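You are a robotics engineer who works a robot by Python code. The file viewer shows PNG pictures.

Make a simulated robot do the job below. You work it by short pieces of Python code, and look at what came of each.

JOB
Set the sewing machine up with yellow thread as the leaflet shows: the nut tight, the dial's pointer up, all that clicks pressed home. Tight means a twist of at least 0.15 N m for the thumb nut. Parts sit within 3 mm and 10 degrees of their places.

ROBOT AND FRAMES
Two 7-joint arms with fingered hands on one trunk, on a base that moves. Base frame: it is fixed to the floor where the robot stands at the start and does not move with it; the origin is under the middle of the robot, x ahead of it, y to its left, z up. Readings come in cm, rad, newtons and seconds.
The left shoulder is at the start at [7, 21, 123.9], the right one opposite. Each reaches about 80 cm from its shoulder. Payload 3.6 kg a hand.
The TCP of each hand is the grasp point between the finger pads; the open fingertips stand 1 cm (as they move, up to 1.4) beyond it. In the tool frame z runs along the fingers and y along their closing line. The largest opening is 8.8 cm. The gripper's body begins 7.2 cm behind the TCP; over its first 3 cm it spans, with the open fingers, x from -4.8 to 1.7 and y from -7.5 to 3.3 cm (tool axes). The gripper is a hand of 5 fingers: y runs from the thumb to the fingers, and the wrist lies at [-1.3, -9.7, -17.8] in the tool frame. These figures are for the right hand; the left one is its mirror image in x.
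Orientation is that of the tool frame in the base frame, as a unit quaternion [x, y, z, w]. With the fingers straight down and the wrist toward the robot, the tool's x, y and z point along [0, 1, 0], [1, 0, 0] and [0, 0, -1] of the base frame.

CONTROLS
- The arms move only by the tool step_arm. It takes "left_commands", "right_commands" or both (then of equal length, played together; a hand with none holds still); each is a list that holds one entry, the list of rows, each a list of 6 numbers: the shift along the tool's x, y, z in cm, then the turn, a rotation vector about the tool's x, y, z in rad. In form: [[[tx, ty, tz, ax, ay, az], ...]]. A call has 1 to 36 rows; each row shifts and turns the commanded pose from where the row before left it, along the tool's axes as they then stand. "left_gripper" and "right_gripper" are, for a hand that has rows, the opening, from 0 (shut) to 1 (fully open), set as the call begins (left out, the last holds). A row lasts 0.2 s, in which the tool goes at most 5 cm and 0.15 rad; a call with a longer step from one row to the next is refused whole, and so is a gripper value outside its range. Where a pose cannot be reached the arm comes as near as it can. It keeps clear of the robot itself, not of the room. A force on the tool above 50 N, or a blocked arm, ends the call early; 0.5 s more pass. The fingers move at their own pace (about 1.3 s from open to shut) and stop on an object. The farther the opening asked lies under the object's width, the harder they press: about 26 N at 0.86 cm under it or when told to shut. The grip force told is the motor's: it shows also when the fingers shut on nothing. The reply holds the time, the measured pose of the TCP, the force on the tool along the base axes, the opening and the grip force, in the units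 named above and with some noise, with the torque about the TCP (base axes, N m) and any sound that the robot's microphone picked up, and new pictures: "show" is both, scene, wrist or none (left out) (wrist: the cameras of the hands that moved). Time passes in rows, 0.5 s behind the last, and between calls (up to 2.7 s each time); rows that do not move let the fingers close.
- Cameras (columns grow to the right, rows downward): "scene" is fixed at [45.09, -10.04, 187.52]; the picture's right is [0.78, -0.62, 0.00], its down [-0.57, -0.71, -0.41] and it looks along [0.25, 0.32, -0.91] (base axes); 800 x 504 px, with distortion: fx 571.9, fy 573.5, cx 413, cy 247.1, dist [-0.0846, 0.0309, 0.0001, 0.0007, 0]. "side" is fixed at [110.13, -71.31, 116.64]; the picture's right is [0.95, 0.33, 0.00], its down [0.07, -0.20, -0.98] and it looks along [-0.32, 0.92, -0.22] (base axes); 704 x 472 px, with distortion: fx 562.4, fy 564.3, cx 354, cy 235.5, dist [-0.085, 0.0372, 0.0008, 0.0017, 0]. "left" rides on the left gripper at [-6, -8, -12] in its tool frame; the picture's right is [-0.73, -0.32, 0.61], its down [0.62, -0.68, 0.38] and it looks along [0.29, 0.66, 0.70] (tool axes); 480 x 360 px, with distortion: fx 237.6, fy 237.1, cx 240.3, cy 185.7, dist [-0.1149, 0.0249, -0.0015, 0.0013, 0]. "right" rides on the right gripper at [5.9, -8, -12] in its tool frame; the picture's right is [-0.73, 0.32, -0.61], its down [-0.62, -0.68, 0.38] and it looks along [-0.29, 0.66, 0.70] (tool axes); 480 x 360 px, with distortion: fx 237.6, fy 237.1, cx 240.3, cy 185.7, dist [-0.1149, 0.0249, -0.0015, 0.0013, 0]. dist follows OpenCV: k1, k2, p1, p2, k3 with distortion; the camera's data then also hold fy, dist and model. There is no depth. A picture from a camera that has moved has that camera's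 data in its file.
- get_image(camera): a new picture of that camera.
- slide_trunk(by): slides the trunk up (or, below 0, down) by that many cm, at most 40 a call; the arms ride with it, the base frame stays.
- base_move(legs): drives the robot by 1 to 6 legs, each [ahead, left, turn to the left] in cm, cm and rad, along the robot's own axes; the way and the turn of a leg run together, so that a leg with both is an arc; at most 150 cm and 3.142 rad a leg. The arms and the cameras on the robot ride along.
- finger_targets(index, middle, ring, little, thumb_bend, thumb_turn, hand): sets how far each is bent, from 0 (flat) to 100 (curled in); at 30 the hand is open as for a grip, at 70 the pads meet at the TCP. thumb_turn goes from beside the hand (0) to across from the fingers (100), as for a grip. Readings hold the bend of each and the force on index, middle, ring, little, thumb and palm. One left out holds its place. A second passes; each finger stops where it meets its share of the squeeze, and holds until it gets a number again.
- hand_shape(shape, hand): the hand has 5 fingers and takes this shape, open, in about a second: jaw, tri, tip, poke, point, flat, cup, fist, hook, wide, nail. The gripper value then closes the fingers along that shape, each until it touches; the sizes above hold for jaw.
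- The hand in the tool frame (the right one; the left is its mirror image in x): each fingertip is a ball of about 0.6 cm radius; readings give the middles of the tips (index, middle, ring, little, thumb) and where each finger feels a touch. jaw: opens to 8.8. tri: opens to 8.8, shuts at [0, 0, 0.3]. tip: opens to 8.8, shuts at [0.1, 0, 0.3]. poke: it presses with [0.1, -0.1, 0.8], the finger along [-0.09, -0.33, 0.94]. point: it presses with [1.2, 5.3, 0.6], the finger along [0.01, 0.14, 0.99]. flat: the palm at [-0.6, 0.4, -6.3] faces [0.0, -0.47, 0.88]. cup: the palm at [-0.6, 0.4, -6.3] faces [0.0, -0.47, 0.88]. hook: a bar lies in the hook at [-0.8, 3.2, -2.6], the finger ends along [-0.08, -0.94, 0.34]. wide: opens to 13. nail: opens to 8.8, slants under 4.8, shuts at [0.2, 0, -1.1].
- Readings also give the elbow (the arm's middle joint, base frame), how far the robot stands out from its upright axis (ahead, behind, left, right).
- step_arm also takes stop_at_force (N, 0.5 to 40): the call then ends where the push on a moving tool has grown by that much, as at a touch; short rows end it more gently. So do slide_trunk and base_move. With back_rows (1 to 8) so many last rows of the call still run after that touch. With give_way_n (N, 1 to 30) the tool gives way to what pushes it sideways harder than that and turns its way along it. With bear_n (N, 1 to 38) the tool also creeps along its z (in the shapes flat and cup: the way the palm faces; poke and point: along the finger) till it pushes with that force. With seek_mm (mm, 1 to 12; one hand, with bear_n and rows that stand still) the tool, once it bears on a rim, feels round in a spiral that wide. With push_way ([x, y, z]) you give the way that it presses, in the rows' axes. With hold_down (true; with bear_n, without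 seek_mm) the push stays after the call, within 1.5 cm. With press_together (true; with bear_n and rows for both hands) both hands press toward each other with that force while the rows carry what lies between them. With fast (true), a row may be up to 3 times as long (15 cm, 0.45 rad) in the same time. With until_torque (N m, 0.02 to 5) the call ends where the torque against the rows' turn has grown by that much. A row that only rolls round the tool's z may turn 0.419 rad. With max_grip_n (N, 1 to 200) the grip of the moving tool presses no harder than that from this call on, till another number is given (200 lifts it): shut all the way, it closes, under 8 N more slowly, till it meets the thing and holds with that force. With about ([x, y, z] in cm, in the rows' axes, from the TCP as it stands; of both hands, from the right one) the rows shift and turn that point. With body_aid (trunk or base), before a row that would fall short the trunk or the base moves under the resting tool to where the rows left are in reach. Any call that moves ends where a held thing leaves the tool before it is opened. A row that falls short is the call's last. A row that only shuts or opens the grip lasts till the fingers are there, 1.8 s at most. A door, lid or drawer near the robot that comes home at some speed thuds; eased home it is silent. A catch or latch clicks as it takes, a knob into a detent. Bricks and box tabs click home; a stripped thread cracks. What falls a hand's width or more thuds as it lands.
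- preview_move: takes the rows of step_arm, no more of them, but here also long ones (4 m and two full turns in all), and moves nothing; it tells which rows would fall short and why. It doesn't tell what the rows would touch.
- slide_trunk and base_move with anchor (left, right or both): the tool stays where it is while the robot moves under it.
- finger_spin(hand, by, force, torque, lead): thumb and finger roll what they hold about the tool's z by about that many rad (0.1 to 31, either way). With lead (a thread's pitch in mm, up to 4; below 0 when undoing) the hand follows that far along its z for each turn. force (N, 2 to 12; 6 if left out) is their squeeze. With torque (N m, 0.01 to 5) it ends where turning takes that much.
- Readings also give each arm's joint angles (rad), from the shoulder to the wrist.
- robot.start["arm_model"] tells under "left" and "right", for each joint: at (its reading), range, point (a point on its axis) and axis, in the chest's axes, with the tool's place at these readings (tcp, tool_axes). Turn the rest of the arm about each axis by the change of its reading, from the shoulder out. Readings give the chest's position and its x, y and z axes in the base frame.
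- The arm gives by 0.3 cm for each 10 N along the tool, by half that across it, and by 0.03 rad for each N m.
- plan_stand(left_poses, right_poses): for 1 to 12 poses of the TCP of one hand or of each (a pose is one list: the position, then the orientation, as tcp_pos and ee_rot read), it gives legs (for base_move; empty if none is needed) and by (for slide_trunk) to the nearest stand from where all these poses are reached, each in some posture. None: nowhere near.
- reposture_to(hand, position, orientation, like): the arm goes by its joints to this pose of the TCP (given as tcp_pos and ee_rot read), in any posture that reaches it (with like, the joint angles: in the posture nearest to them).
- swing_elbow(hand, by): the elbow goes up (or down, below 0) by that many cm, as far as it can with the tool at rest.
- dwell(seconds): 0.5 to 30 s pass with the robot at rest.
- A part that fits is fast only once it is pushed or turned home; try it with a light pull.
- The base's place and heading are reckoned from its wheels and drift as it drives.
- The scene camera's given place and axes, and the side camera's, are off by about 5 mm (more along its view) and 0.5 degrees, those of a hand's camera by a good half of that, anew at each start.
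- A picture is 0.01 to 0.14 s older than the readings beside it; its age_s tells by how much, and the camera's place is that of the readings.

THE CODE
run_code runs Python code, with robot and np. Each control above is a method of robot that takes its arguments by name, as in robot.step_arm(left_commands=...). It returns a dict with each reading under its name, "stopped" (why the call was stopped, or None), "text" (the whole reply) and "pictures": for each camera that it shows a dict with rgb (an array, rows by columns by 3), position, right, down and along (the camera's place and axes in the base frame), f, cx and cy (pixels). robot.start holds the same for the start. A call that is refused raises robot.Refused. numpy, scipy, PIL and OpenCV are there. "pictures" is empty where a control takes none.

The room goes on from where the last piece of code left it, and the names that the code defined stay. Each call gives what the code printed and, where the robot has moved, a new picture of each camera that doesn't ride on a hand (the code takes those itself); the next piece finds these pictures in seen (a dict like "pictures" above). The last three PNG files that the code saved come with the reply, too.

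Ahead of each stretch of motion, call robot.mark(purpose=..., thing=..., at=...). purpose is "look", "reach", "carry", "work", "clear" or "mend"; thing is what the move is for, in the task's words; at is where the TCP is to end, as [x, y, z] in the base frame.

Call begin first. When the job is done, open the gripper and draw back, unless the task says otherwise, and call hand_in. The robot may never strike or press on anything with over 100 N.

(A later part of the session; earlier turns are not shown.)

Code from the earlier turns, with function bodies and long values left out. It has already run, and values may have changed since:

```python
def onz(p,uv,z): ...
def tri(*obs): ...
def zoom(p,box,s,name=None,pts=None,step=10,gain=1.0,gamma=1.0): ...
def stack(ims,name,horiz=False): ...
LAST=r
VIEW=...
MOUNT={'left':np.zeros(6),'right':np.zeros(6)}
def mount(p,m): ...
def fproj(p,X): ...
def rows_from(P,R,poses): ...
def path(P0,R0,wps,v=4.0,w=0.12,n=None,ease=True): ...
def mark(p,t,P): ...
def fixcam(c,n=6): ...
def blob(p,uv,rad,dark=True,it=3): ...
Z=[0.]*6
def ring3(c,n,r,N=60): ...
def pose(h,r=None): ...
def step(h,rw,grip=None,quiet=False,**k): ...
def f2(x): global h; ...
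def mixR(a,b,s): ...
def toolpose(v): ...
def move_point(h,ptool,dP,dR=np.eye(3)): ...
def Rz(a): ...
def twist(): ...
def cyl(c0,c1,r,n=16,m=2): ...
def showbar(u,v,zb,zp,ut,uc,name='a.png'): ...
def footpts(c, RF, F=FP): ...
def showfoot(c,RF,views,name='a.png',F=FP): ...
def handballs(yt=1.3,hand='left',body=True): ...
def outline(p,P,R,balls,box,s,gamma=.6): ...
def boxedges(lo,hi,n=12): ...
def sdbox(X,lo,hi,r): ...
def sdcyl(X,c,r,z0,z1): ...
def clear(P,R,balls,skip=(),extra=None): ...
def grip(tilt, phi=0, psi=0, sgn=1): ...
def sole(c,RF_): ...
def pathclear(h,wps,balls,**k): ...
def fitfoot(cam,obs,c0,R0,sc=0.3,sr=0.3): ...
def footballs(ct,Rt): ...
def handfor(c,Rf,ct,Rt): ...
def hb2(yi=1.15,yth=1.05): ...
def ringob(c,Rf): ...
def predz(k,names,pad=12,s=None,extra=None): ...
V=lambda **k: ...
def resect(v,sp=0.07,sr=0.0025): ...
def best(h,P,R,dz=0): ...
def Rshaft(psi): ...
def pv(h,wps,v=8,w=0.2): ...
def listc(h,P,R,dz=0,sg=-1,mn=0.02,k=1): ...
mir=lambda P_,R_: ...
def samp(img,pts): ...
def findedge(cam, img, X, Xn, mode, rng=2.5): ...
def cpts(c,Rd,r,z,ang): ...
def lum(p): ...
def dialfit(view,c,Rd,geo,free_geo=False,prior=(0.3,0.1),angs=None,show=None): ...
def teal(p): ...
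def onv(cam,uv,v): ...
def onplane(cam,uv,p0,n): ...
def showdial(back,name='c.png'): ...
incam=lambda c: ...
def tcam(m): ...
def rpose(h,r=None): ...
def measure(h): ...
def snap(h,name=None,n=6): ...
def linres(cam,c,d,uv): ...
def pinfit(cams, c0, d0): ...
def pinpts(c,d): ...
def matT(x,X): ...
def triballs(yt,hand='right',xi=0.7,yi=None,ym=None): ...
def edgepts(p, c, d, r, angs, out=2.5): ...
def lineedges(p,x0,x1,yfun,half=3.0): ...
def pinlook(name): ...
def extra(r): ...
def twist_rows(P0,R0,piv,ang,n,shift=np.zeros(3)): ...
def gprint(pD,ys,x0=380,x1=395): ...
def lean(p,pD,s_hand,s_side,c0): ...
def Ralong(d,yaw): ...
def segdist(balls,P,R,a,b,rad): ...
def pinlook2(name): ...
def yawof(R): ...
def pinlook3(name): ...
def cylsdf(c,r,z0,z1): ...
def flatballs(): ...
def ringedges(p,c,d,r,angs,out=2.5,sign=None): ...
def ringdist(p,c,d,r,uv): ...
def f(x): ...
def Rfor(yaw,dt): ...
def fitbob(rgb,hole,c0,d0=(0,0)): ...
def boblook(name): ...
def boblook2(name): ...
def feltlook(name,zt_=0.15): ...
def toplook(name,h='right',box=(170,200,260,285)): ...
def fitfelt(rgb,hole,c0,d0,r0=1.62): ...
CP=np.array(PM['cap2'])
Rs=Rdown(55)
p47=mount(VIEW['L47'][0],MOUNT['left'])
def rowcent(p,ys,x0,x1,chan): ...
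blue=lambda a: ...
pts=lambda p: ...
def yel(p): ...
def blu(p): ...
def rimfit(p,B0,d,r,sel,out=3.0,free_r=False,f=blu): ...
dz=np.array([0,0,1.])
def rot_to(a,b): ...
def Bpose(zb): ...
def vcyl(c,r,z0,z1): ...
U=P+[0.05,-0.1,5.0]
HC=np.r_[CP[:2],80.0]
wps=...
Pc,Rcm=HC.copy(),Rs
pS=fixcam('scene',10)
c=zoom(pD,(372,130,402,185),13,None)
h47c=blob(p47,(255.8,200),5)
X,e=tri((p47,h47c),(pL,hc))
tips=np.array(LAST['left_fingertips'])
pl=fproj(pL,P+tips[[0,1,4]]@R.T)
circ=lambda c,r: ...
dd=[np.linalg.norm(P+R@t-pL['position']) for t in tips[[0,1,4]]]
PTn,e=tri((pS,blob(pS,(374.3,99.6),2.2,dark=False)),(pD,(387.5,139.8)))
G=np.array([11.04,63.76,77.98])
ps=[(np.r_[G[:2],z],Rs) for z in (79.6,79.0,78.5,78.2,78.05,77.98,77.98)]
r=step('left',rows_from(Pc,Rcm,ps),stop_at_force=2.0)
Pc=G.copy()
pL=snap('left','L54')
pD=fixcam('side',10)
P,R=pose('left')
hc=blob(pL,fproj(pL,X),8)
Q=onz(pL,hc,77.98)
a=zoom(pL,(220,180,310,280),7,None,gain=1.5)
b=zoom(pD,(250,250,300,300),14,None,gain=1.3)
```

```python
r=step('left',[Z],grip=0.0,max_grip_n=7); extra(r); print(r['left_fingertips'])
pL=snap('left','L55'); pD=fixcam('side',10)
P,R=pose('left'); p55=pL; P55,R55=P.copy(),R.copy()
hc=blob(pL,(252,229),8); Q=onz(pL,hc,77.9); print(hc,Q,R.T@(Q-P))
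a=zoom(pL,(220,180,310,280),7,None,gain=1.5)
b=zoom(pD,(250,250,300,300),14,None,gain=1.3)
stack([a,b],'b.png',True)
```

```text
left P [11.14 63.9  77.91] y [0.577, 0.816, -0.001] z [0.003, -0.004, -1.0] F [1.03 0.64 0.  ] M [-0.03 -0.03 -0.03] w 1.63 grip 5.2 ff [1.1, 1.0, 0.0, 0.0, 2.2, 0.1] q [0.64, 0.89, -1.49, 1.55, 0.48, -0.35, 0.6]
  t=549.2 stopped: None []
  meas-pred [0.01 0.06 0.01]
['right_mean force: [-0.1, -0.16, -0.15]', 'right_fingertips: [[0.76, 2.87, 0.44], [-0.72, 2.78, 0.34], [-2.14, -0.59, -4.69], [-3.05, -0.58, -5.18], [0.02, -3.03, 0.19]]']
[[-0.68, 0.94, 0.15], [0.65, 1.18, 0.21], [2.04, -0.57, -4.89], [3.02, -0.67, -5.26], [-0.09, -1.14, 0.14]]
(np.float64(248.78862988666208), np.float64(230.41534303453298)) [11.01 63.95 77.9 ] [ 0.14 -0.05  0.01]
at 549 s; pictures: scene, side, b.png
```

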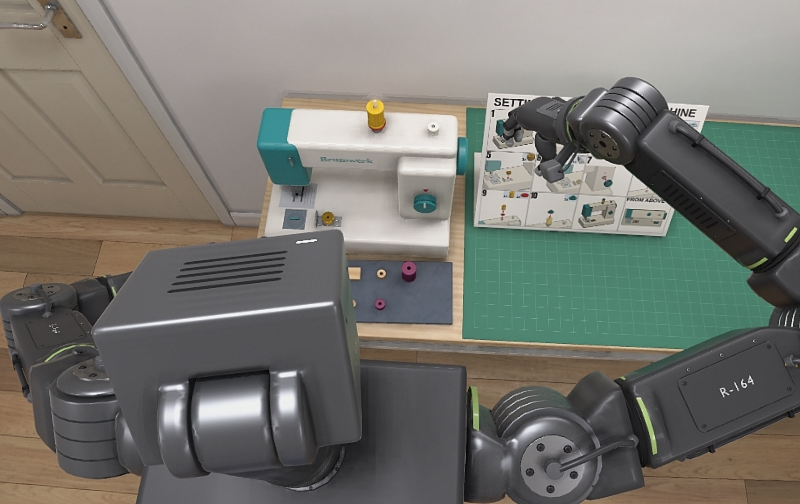

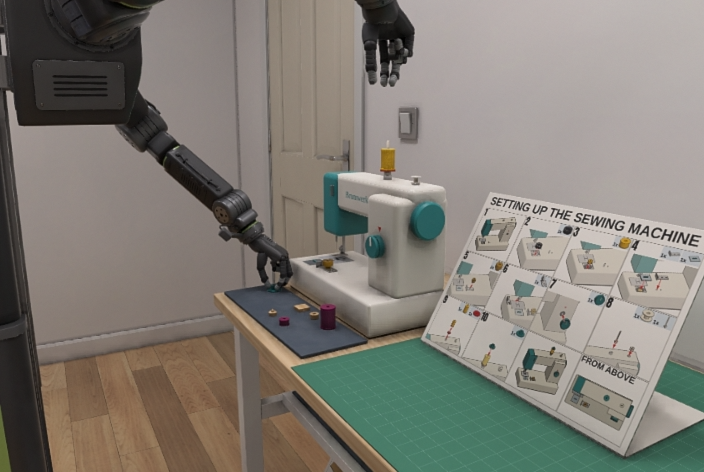

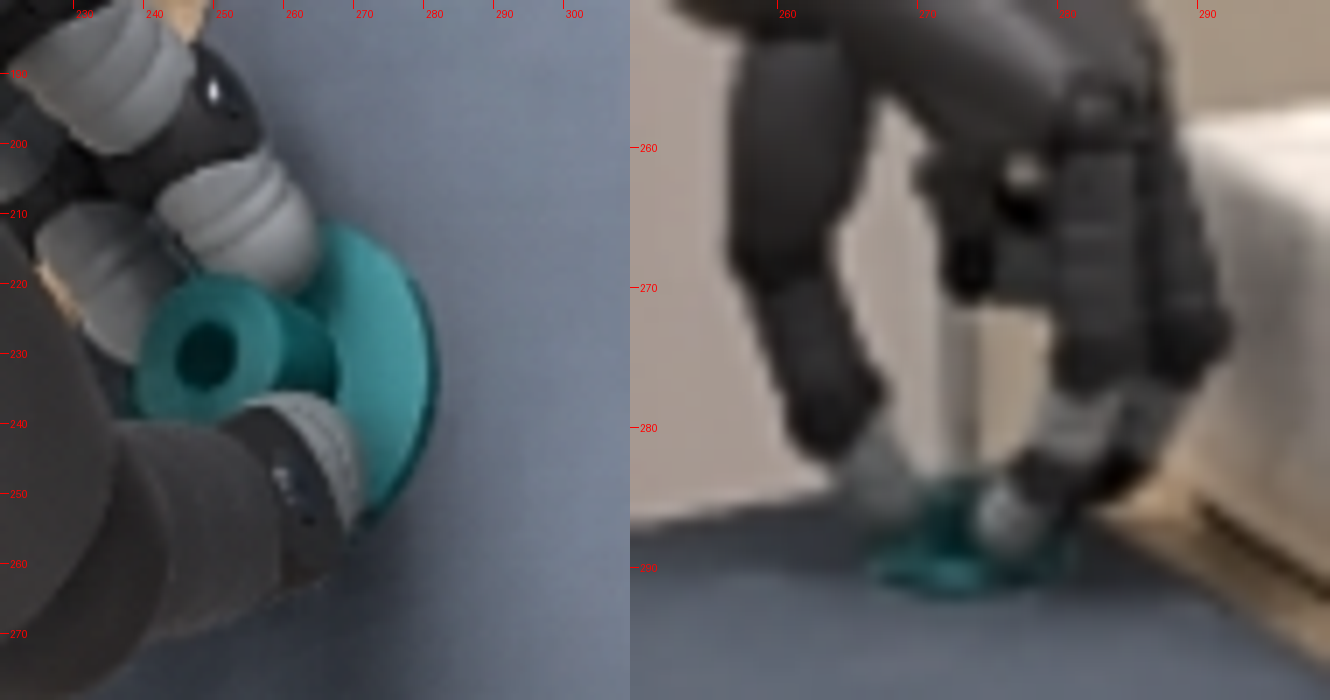

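```python
mark('carry','teal cap',[31.05,81.93,113.3])
ps=[(Pc+[0,-0.02*d,d],Rs) for d in (0.3,0.9,1.8,3.0)]
r=step('left',rows_from(Pc,Rcm,ps)); extra(r); print(r['left_fingertips'])
Pc=ps[-1][0].copy()
pL=snap('left','L56'); pD=fixcam('side',10)
P,R=pose('left')
hc=blob(pL,(249,230),8); print(hc)
a=zoom(pL,(220,180,310,280),7,None,gain=1.5)
b=zoom(pD,(250,240,300,290),14,None,gain=1.3)
stack([a,b],'b.png',True)
```

```text
left P [11.15 63.81 80.95] y [0.578, 0.816, -0.002] z [0.002, -0.004, -1.0] F [-0.28  0.02  0.  ] M [-0.01  0.02  0.01] w 1.09 grip 5.4 ff [2.2, 2.0, 0.1, 0.0, 4.2, 0.1] q [0.67, 0.95, -1.48, 1.67, 0.51, -0.41, 0.6]
  t=550.8 stopped: None []
  meas-pred [ 0.03 -0.11  0.08]
['right_fingertips: [[0.76, 2.87, 0.44], [-0.72, 2.78, 0.34], [-2.14, -0.59, -4.69], [-3.05, -0.58, -5.18], [0.02, -3.03, 0.19]]']
[[-0.74, 0.74, 0.4], [0.76, 1.03, 0.23], [2.08, -0.39, -5.44], [3.14, -0.54, -5.75], [0.0, -1.25, 0.18]]
(np.float64(249.80073527731128), np.float64(231.46835517347048))
at 551 s; pictures: scene, side, b.png
```

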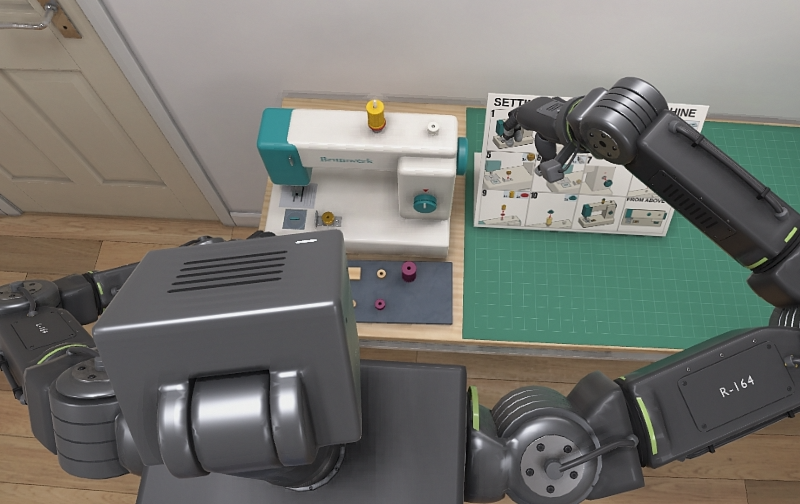

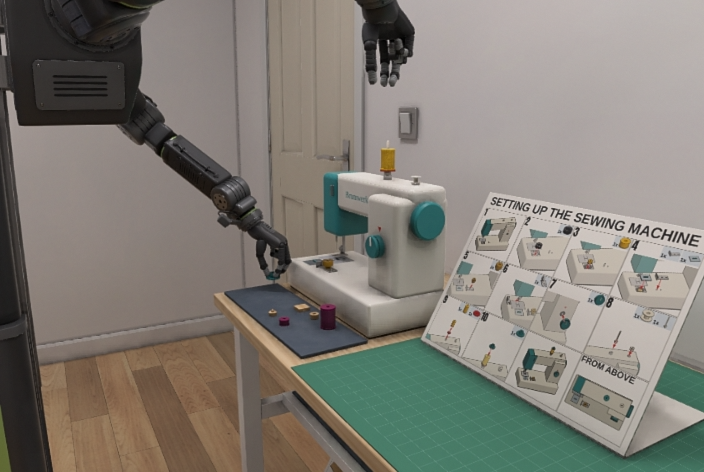

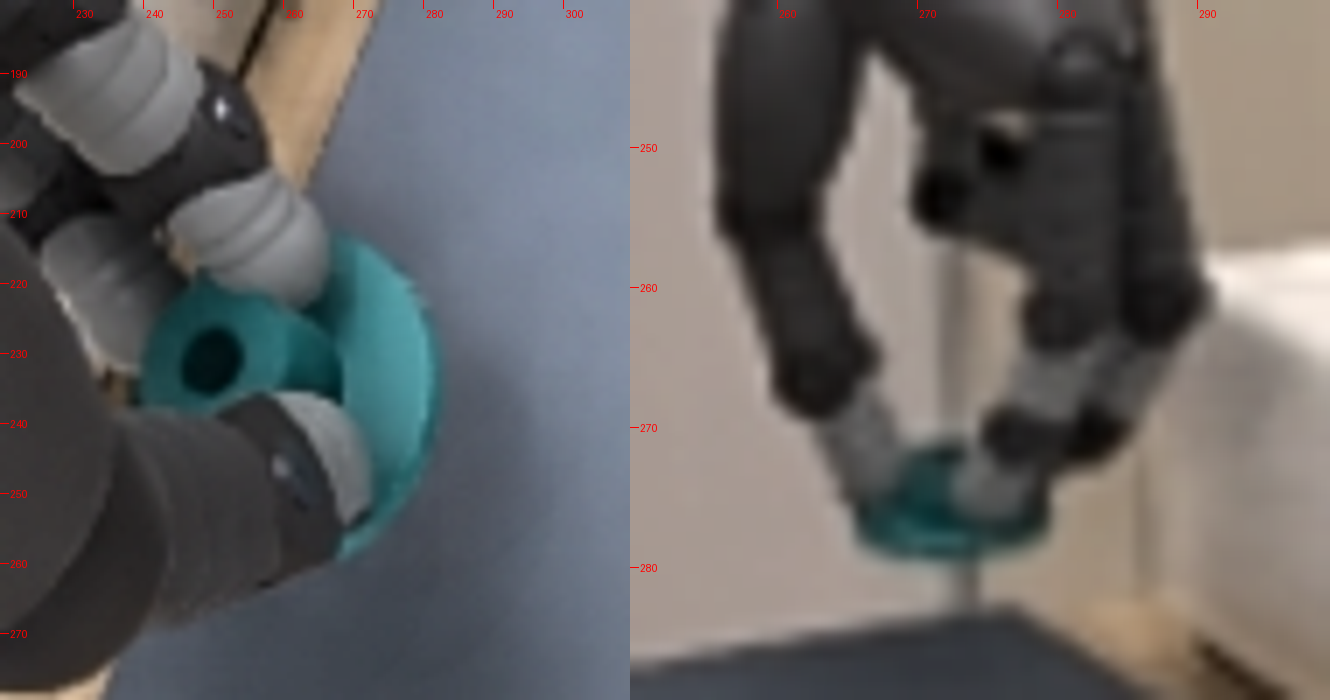

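```python
H=np.array([31.17,82.0,113.4])
mark('carry','teal cap',H)
cb=np.r_[triballs(1.1,'left'),np.array([[0.1+1.4*np.cos(t),-0.1+1.4*np.sin(t),1.1,0.35] for t in np.linspace(0,6.28,12)])]
wps=[(np.array([11.3,63.3,87.0]),Rs),(np.array([13.0,63.8,99.0]),Rs),(np.array([20,70,111.5]),Rs),(np.array([28.5,79.2,115.2]),Rs),(H+[0,0,1.0],Rs)]
pathclear('left',wps,cb,skip=('cap',))
ps=path(Pc,Rs,wps,v=3.8)+[(H+[0,0,d],Rs) for d in (0.6,0.25,0,0,0)]
rows=rows_from(Pc,Rcm,ps)
t=robot.preview_move(left_commands=[rows])['text'].split('\n')[0]; print(t)
if 'every row' in t:
    r=step('left',rows); extra(r); print(r['left_fingertips']); Pc=H.copy()
    pL=snap('left','L57'); pD=fixcam('side',10); pS=fixcam('scene',10)
    P,R=pose('left')
    a=zoom(pL,(220,190,320,280),7,None,step=10)
    b=zoom(pD,(370,115,405,155),16,None)
    c=zoom(pS,(358,78,392,118),18,None)
    stack([a,b,c],'b.png',True)
```

```text
min clearance 1.78 rod at [ 30.84  81.66 114.55] step 101 of 103
every row is in reach
left P [ 31.28  82.02 113.45] y [0.577, 0.817, -0.003] z [0.001, -0.004, -1.0] F [ 0.79  0.16 -1.  ] M [-0.04 -0.02 -0.03] w 0.82 grip 6.7 ff [4.0, 3.9, 0.0, 0.1, 6.3, 0.0] q [1.4, 0.38, -1.31, 1.4, 1.14, -1.13, 0.4]
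  t=555.5 stopped: None []
  meas-pred [-0.02 -0.1   0.1 ]
['right_mean force: [-0.15, 0.11, -0.09]', 'right_fingertips: [[0.76, 2.87, 0.44], [-0.72, 2.78, 0.34], [-2.14, -0.59, -4.69], [-3.05, -0.58, -5.18], [0.02, -3.03, 0.19]]']
[[-0.64, 0.65, 0.31], [0.76, 1.03, 0.23], [2.26, -0.38, -5.49], [3.06, -0.49, -5.98], [0.0, -1.25, 0.18]]
at 556 s; pictures: scene, side, b.png
```

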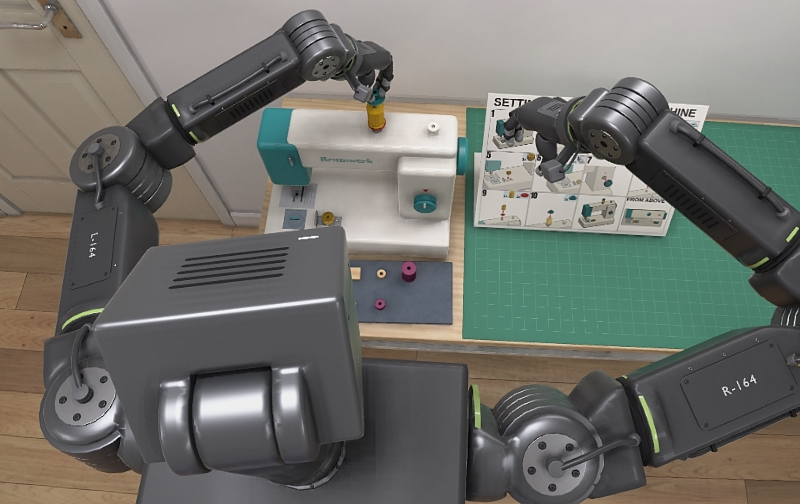

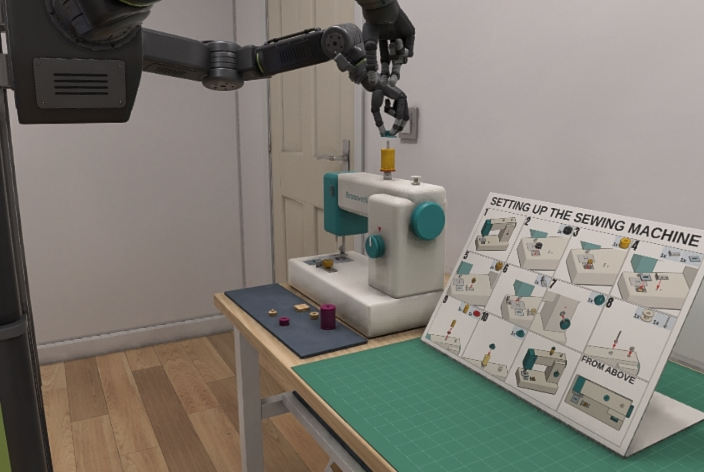

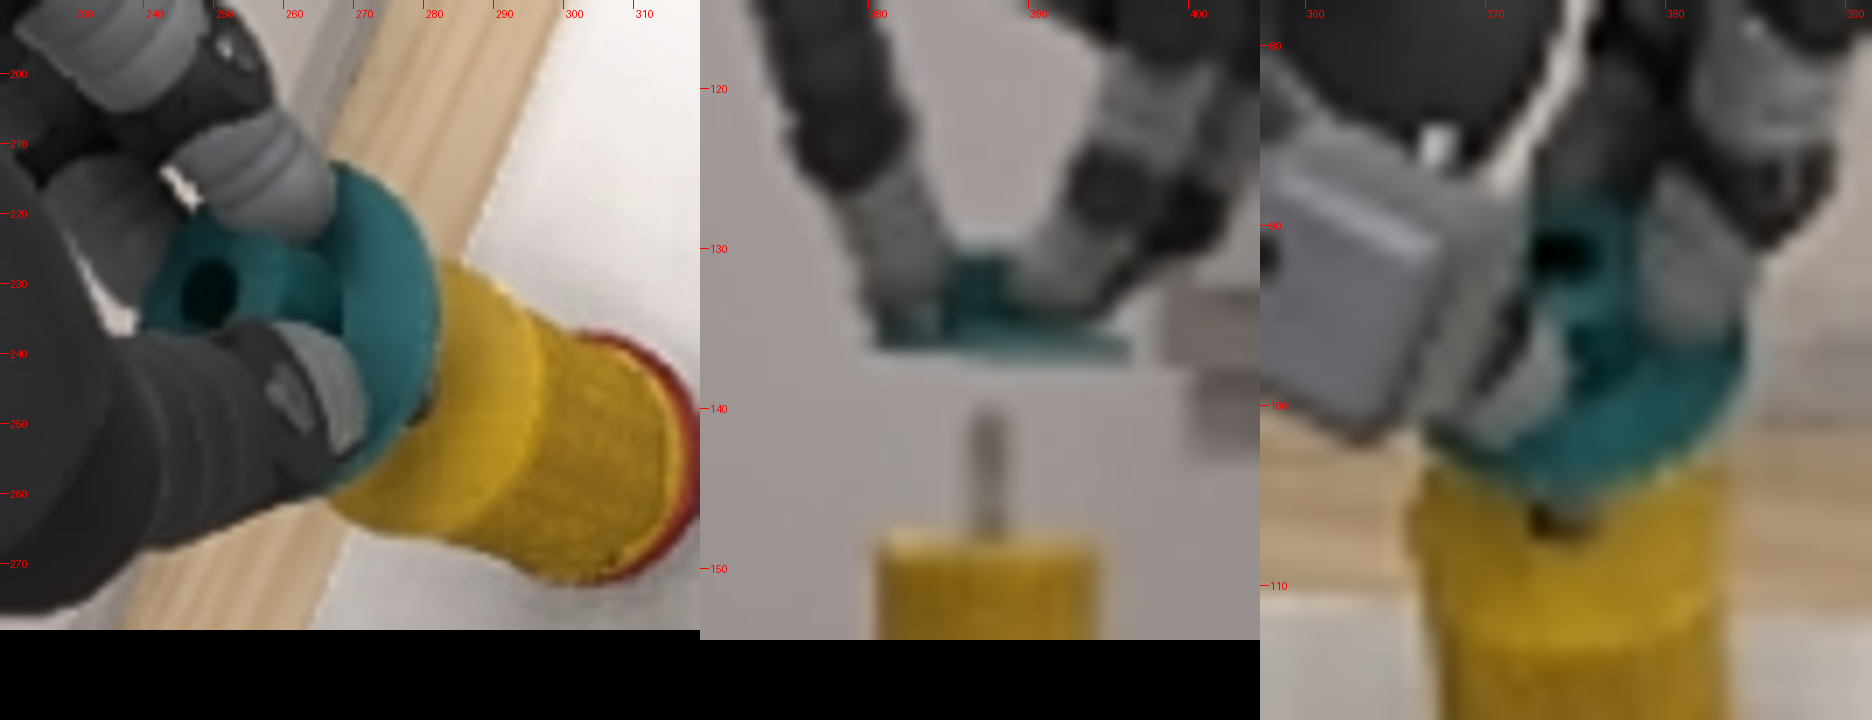

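```python
def red(p):
    im=np.asarray(p['rgb']).astype(float); q=dict(p); v=im[...,0]; q['rgb']=np.stack([v]*3,-1); return q
im=np.asarray(pD['rgb']).astype(float)
print('   ',np.arange(378,399))
for y in range(132,140): print(y,im[y,378:399,0].round().astype(int))
gprint(pD,range(139,148),383,392)
hc=blob(pL,(249.6,231),7); print('hole',hc)
# disc rim in the hand picture
Bp=np.array([31.15,82.0,112.1])
selL=lambda d,u:(u[0]>267 and (u[1]<243 or u[1]>252))
Bl,rl,uvl,sd=rimfit(pL,Bp,dz,1.7,selL,out=4,f=red); print('hand',Bl,rl,len(uvl),sd,fproj(pL,Bl))
Bs,rs,uvs,sd=rimfit(pS,Bp,dz,1.7,lambda d,u:d[1]>-1 and u[0]>367 and not (372<u[0]<377),out=2.5,f=red); print('scene',Bs,len(uvs),sd,fproj(pS,Bs))
# spool top in the hand picture
Sl,r2,uv2,sd=rimfit(pL,np.array([31.05,81.95,109.72]),dz,1.48,lambda d,u:(u[0]>282 and u[1]<234) or (u[1]>260 and u[0]<280 and u[0]>266),out=3,f=blu); print('spool top (hand)',Sl,len(uv2),sd)
a=zoom(pL,(230,200,320,280),9,None,step=10,pts=np.r_[uvl,uv2,fproj(pL,ring3(Bl,dz,1.7,24))])
c=zoom(pS,(358,78,392,118),18,None,pts=np.r_[uvs,fproj(pS,ring3(Bs,dz,1.7,24))])
stack([a,c],'b.png',True)
```

```text
[378 379 380 381 382 383 384 385 386 387 388 389 390 391 392 393 394 395 396 397 398]
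132 [162 141  84  73  76  75  69  46  28  26  27  61  82  86  89  86  78  50  32  65  92]
133 [160 134  76  61  63  60  53  29  24  25  24  46  64  69  76  79  66  41  82 132 136]
134 [162 152  95  46  50  64  67  26  22  20  17  20  34  45  48  50  47  73 147 155 135]
135 [161 162 131  49  39  52  59  25  37  40  39  37  39  43  48  57  81 118 151 151 132]
136 [160 159 129  67  56  58  62  59  60  63  65  67  70  66  68  68  76  83 101 145 132]
137 [160 160 160 156 147 145 146 144 129 121 109 108 109 106 108 108 108 107 114 147 138]
138 [159 159 160 162 161 161 161 161 160 159 158 157 156 156 156 156 155 155 152 156 155]
139 [159 159 159 160 160 160 160 161 161 160 160 160 159 158 158 157 157 157 157 155 154]
    [383 384 385 386 387 388 389 390 391]
139 [154 154 155 155 155 155 155 154 153]
140 [154 154 156 153 136 135 147 153 152]
141 [154 154 155 143 109 109 135 152 152]
142 [155 155 155 135 101 101 134 152 151]
143 [154 154 154 136 103  99 132 152 152]
144 [154 155 155 137 109 104 134 152 151]
145 [153 154 154 139 116 112 137 152 151]
146 [152 153 154 140 116 113 138 151 151]
147 [150 151 153 137 109 102 132 149 149]
hole (np.float64(249.30719550968269), np.float64(231.70780778696667))
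hand [ 31.17  82.09 112.1 ] 1.7 23 0.19393720575544734 [259.98 236.36]
scene [ 31.05  82.13 112.1 ] 24 0.16637097870098438 [374.38  96.44]
spool top (hand) [ 31.03  81.87 109.72] 20 0.2796271031543344
at 556 s; pictures: b.png
```

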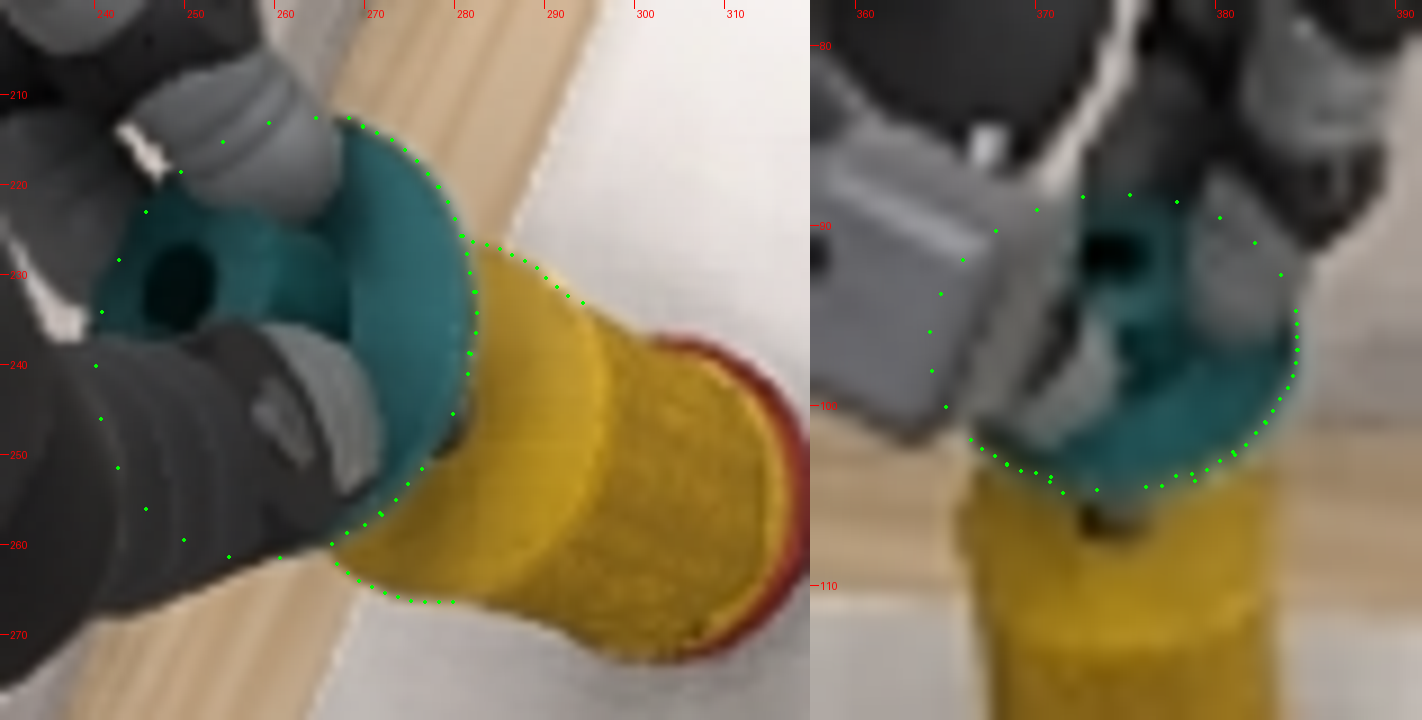

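```python
Bt,e=tri((pS,fproj(pS,Bs)),(pD,(388.3,136.8))); print('cap bottom (fixed cams)',Bt,e)
print('pin',PTn,tri((pS,(374.2,100.3)),(pD,(387.5,139.9))))
print('spool top',tri((pS,(374.5,106.5)),(pD,(387.25,148.0))))
print('hand: bottom',onz(pL,fproj(pL,Bl),Bt[2]))
for hgt in (1.2,1.3,1.4): print(hgt,'hand top',onz(pL,hc,Bt[2]+hgt),'scene top',onz(pS,(374.0,91.5),Bt[2]+hgt))
# reference on the mat
p54=mount(VIEW['L54'][0],MOUNT['left'])
def grn(p):
    im=np.asarray(p['rgb']).astype(float); q=dict(p); v=im[...,0]*3; q['rgb']=np.stack([v]*3,-1); return q
B54,_,uv54,sd=rimfit(p54,np.array([11.12,63.8,76.6]),dz,1.7,lambda d,u:u[0]>267 and u[1]<250,out=3,f=grn); print('ref bottom',B54,len(uv54),sd)
for hgt in (1.2,1.3,1.4): print(hgt,onz(p54,(251.92,230.1),76.6+hgt))
print(R.T@(Bt-P))
zoom(p54,(230,200,300,270),10,'b.png',pts=uv54,gain=1.6)
```

```text
cap bottom (fixed cams) [ 31.04  82.17 112.02] [array([-0.1,  0.1]), array([ 0.1, -0. ])]
pin [ 31.05  81.91 111.39] (array([ 31.02,  81.95, 111.37]), [array([ 0.1, -0.2]), array([-0.1,  0.1])])
spool top (array([ 30.98,  81.94, 109.73]), [array([ 0.1, -0.2]), array([-0.1,  0.1])])
hand: bottom [ 31.17  82.14 112.02]
1.2 hand top [ 31.18  82.2  113.22] scene top [ 31.04  82.24 113.22]
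1.3 hand top [ 31.18  82.12 113.32] scene top [ 31.06  82.16 113.32]
1.4 hand top [ 31.18  82.04 113.42] scene top [ 31.07  82.08 113.42]
ref bottom [11.16 63.79 76.6 ] 25 0.6248228797781286
1.2 [11.1  63.84 77.8 ]
1.3 [11.1  63.76 77.9 ]
1.4 [11.1  63.68 78.  ]
[ 0.29 -0.01  1.42]
at 556 s; pictures: b.png
```

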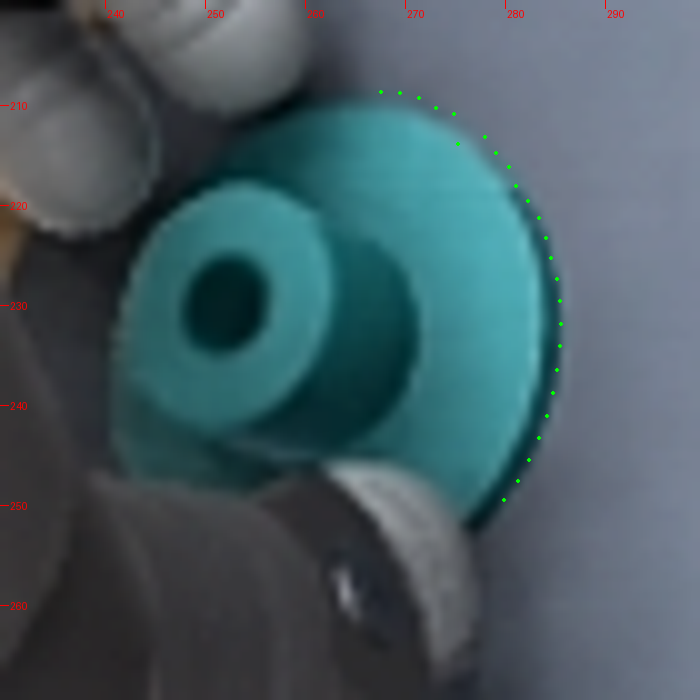

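```python
d=np.array([-0.02,-0.21,-0.42]); Pn=Pc+d
mark('carry','teal cap',Pn)
r=step('left',rows_from(Pc,Rs,[(Pc+d*s,Rs) for s in (0.4,0.8,1,1,1,1)])); extra(r); Pc=Pn
def capmeas(zb):
    global pL,pD,pS,P,R
    pL=snap('left'); pD=fixcam('side',10); pS=fixcam('scene',10)
    P,R=pose('left')
    im=np.asarray(pD['rgb']).astype(float)
    print('   ',np.arange(377,399))
    y0=int(round(136.8+(112.02-zb)*4.85))
    for y in range(y0-3,y0+3): print(y,im[y,377:399,0].round().astype(int))
    gprint(pD,range(y0+3,148),383,392)
    print('hole',blob(pL,(249.6,231),7))
    Bp=np.array([31.1,81.95,zb])
    Bl,rl,uvl,sd=rimfit(pL,Bp,dz,1.7,lambda d,u:(u[0]>267 and (u[1]<243 or u[1]>252)),out=4,f=red); print('hand',Bl,len(uvl),sd)
    Bs,rs,uvs,sd=rimfit(pS,Bp,dz,1.7,lambda d,u:d[1]>-1 and u[0]>367 and not (372<u[0]<377),out=2.5,f=red); print('scene',Bs,len(uvs),sd,fproj(pS,Bs))
    Sl,r2,uv2,sd=rimfit(pL,np.array([31.05,81.95,109.72]),dz,1.48,lambda d,u:(u[0]>283 and u[1]<232) or (u[1]>260 and u[0]<278 and u[0]>267),out=3,f=blu); print('spool top (hand)',Sl,len(uv2),sd)
    a=zoom(pL,(230,200,320,280),7,None,step=10,pts=np.r_[uvl,uv2])
    b=zoom(pD,(370,120,405,160),16,None)
    c=zoom(pS,(358,80,392,120),18,None,pts=uvs)
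    stack([a,b,c],'b.png',True)
    return Bl,Bs,Sl
Bl,Bs,Sl=capmeas(111.6)
```

```text
left P [ 31.21  81.82 112.98] y [0.577, 0.817, -0.003] z [0.001, -0.004, -1.0] F [ 0.46 -0.52  0.6 ] M [-0.01 -0.01  0.  ] w 0.83 grip 6.7 ff [4.1, 4.3, 0.1, 0.0, 6.4, 0.0] q [1.39, 0.38, -1.32, 1.41, 1.13, -1.12, 0.41]
  t=557.0 stopped: None []
  meas-pred [-0.1   0.01 -0.09]
['right_mean force: [0.26, -0.02, -0.15]', 'right_fingertips: [[0.76, 2.87, 0.44], [-0.72, 2.78, 0.34], [-2.14, -0.59, -4.69], [-3.05, -0.58, -5.18], [0.02, -3.03, 0.19]]']
    [377 378 379 380 381 382 383 384 385 386 387 388 389 390 391 392 393 394 395 396 397 398]
136 [161 141  74  36  41  44  51  28  12  11  10  21  40  54  59  56  52  60 131 160 153 132]
137 [161 162 122  48 102 127 110  42  14  13  13  11  14  26  32  52  92 136 154 159 152 136]
138 [159 158 123  70  74  80  76  58  51  51  52  47  40  40  44  45  50  65  93 152 155 154]
139 [158 159 151 120 114 114 104  96  97  98  96  93  94  93  95  95  96 100 114 154 154 154]
140 [158 158 159 157 159 159 159 158 159 156 124 118 140 149 148 148 149 153 154 156 155 154]
141 [158 158 158 158 161 161 161 161 162 146  87  87 133 157 156 155 154 155 155 155 154 154]
    [383 384 385 386 387 388 389 390 391]
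142 [154 155 156 130  81  86 130 153 151]
143 [155 154 156 131  85  89 130 152 151]
144 [154 154 156 132  89  89 130 152 151]
145 [154 154 156 133  96  94 131 153 151]
146 [154 154 156 136 111 105 134 153 152]
147 [152 152 154 137 105  95 129 150 150]
hole (np.float64(249.29784129772833), np.float64(231.54346229669875))
hand [ 30.94  81.87 111.6 ] 23 0.23063452379737823
scene [ 31.    81.98 111.6 ] 22 0.2932155321659447 [374.13  99.09]
spool top (hand) [ 30.88  81.83 109.72] 13 0.5595620760266806
at 557 s; pictures: scene, side, b.png
```

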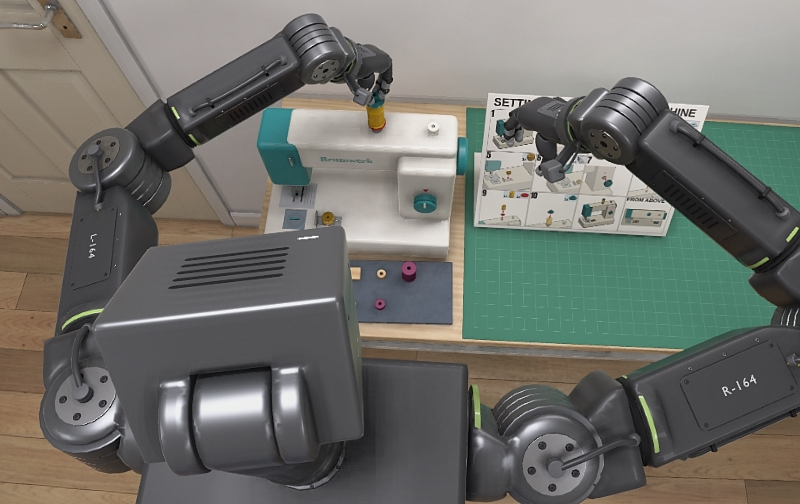

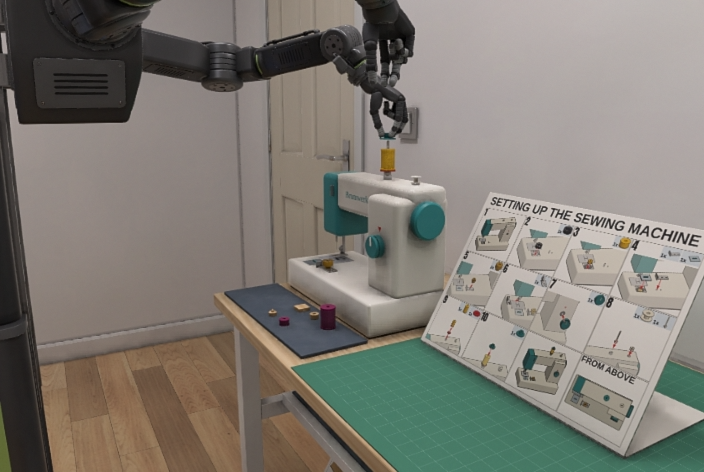

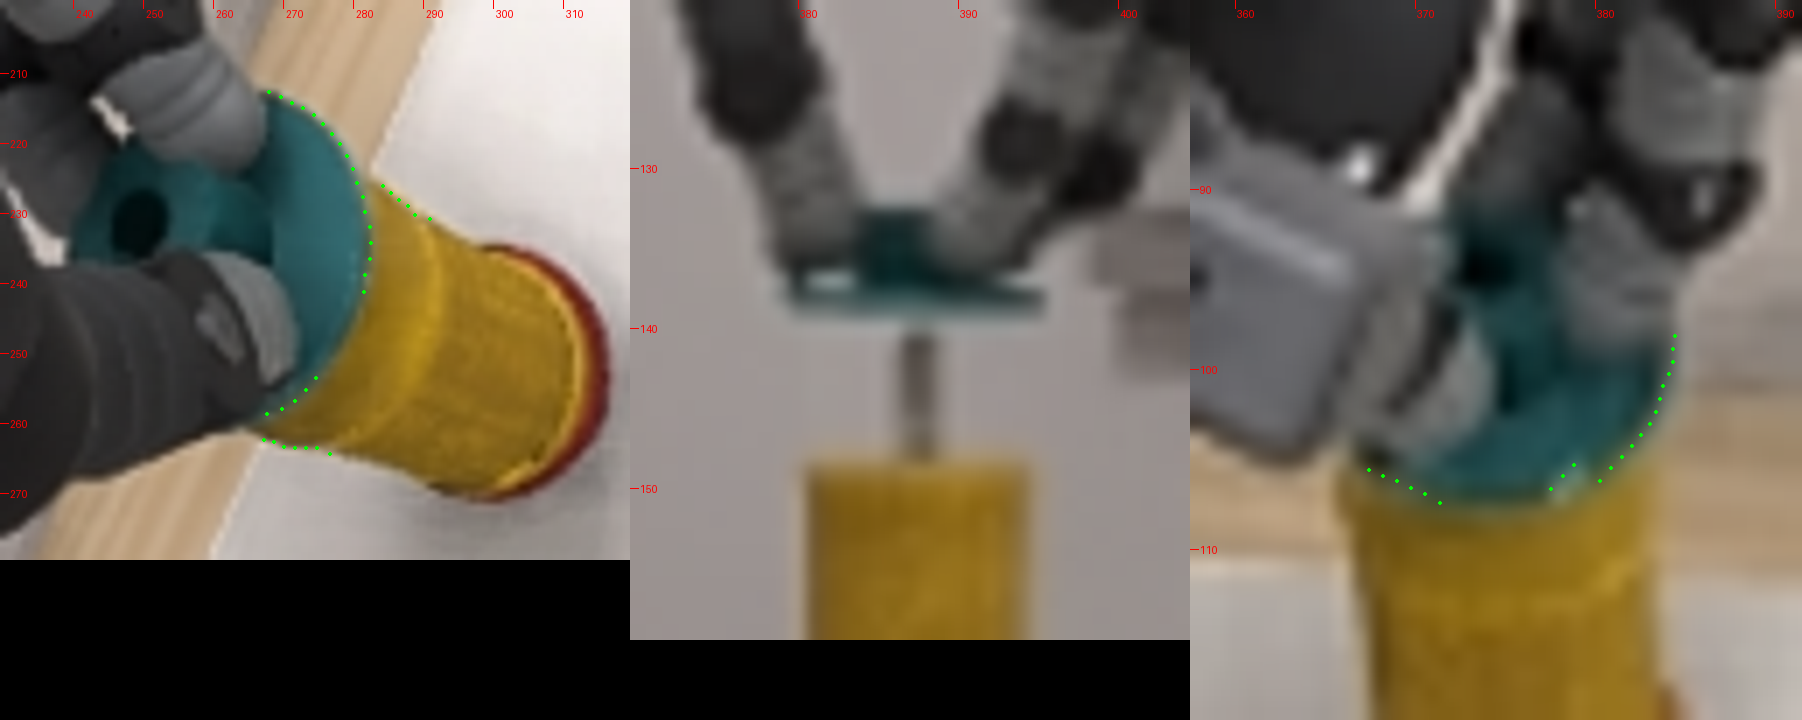

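```python
ds=[0.1,0.2,0.3,0.42,0.56,0.72,0.9,1.1,1.3,1.48,1.64,1.78,1.9,2.0,2.1]
ps=[(Pc+[0.02,0.01,-d],Rs) for d in ds]
mark('work','teal cap',ps[-3][0])
r=step('left',rows_from(Pc,Rs,ps),stop_at_force=3.0); extra(r); print(r['left_fingertips'])
def capview():
    global pL,pD,pS,P,R
    pL=snap('left'); pD=fixcam('side',10); pS=fixcam('scene',10); P,R=pose('left')
    a=zoom(pL,(225,200,320,280),7,None,step=10)
    b=zoom(pD,(370,125,405,182),13,None)
    c=zoom(pS,(358,84,392,134),15,None)
    stack([a,b,c],'b.png',True)
capview()
```

```text
left P [ 31.25  81.82 110.98] y [0.578, 0.816, -0.002] z [0.001, -0.003, -1.0] F [-0.57 -0.11  2.3 ] M [-0.01 -0.01 -0.04] w 0.87 grip 7.8 ff [4.3, 4.8, 0.1, 0.1, 8.2, 0.1] q [1.37, 0.38, -1.35, 1.4, 1.11, -1.08, 0.42]
  t=560.2 stopped: None []
  meas-pred [ 0.04 -0.01  0.23]
['right_fingertips: [[0.76, 2.87, 0.44], [-0.72, 2.78, 0.34], [-2.14, -0.59, -4.69], [-3.05, -0.58, -5.18], [0.02, -3.03, 0.19]]']
[[-0.77, 0.64, 0.21], [0.84, 0.94, 0.31], [2.26, -0.38, -5.49], [3.06, -0.49, -5.98], [0.0, -1.25, 0.18]]
at 560 s; pictures: scene, side, b.png
```

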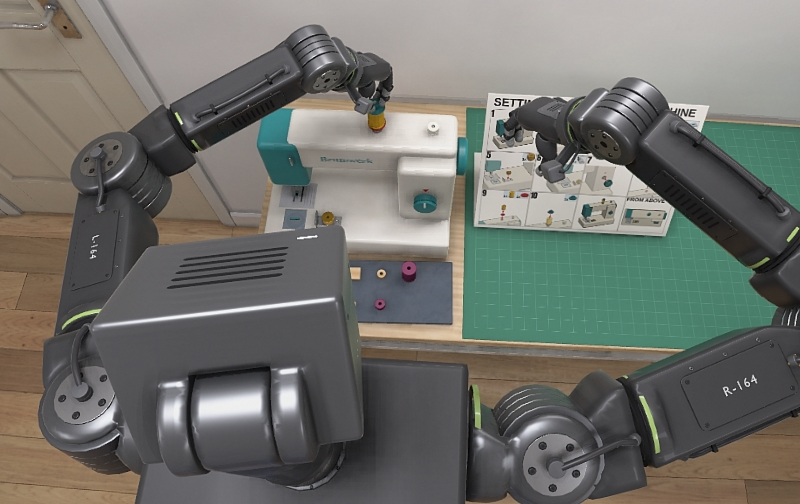

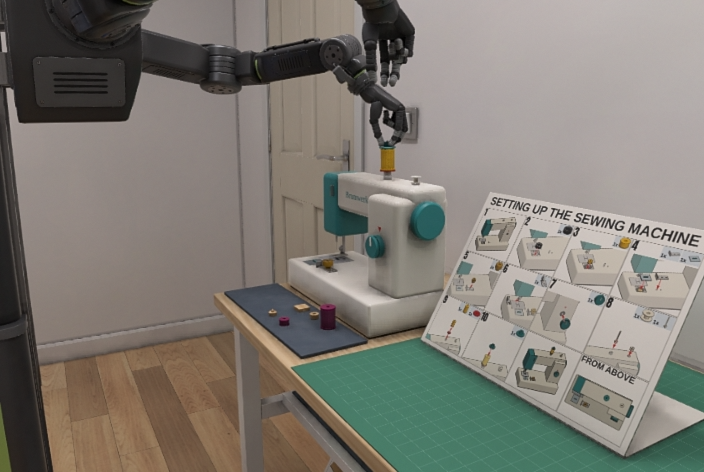

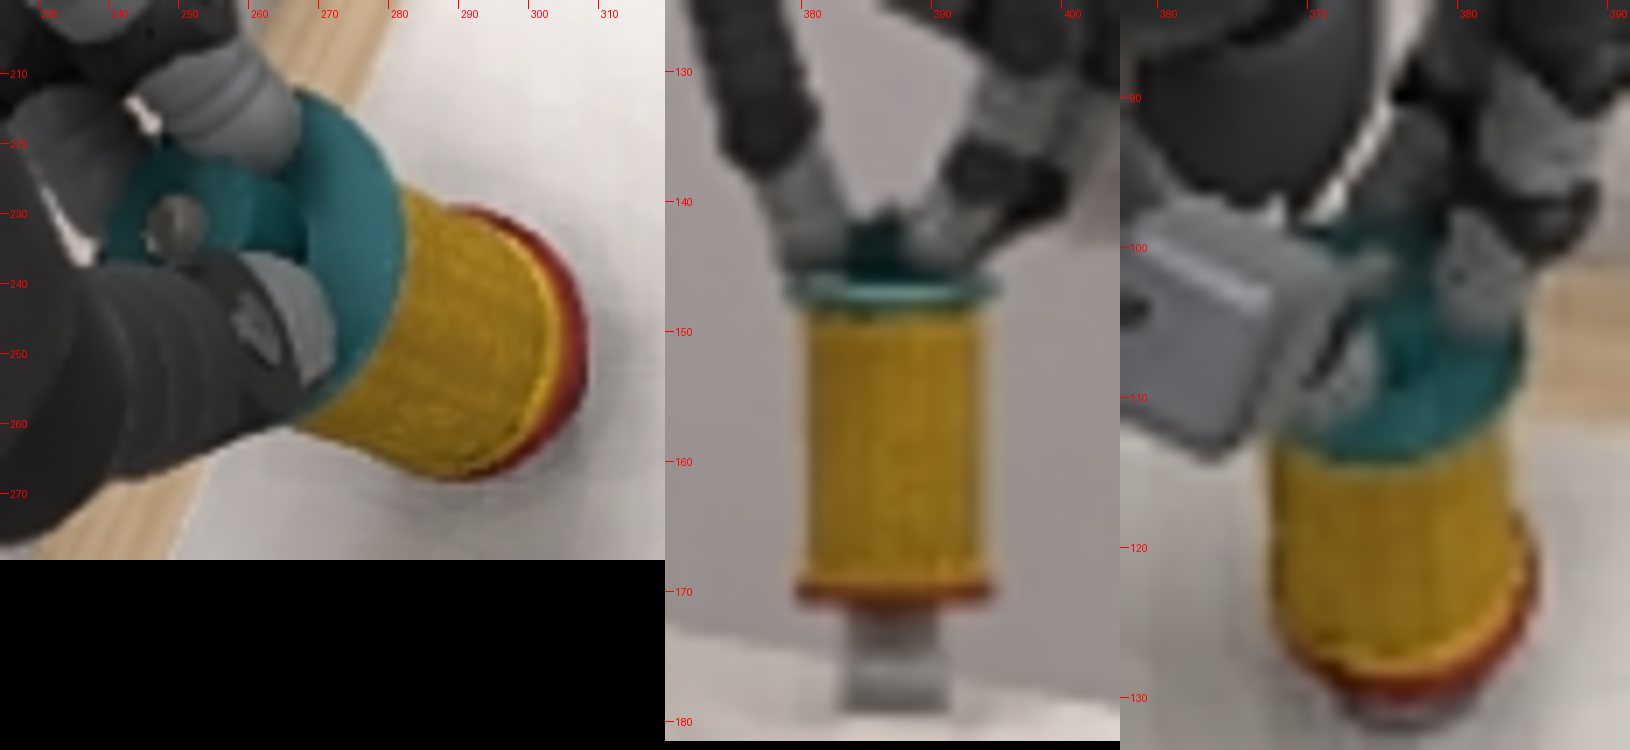

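```python
Pc=ps[-1][0].copy()
mark('work','teal cap',Pc+[0,0,-0.2])
ps=[(Pc+[0,0,-0.07*i],Rs) for i in range(1,8)]
r=step('left',rows_from(Pc,Rs,ps),stop_at_force=6.0); extra(r); print(r['left_fingertips']); print([l for l in r['text'].split('\n') if 'touch' in l or 'sound' in l or 'heard' in l])
capview()
```

```text
left P [ 31.26  81.89 111.17] y [0.577, 0.816, -0.001] z [0.002, -0.003, -1.0] F [-0.4   0.45  4.6 ] M [ 0.01  0.01 -0.03] w 0.79 grip 7.1 ff [4.7, 5.2, 0.0, 0.0, 6.8, 0.0] q [1.37, 0.38, -1.35, 1.4, 1.11, -1.08, 0.42]
  t=561.9 stopped: stopped in row 6 (left hand): the force on the tool changed by as much as was asked; the commanded pose now lies on the row's line, as far along as the tool got []
  meas-pred [0.01 0.08 0.68]
['right_fingertips: [[0.76, 2.87, 0.44], [-0.72, 2.78, 0.34], [-2.14, -0.59, -4.69], [-3.05, -0.58, -5.18], [0.02, -3.03, 0.19]]', "stopped in row 6 (left hand): the force on the tool changed by as much as was asked; the commanded pose now lies on the row's line, as far along as the tool got"]
[[-0.68, 0.69, 0.25], [0.84, 0.94, 0.31], [2.26, -0.38, -5.49], [3.06, -0.49, -5.98], [0.0, -1.25, 0.18]]
['left_touch: [[-0.41, 0.37, 0.4], [0.65, 0.72, 0.42], -, -, [0.04, -0.87, 0.35]]']
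at 562 s; pictures: scene, side, b.png
```

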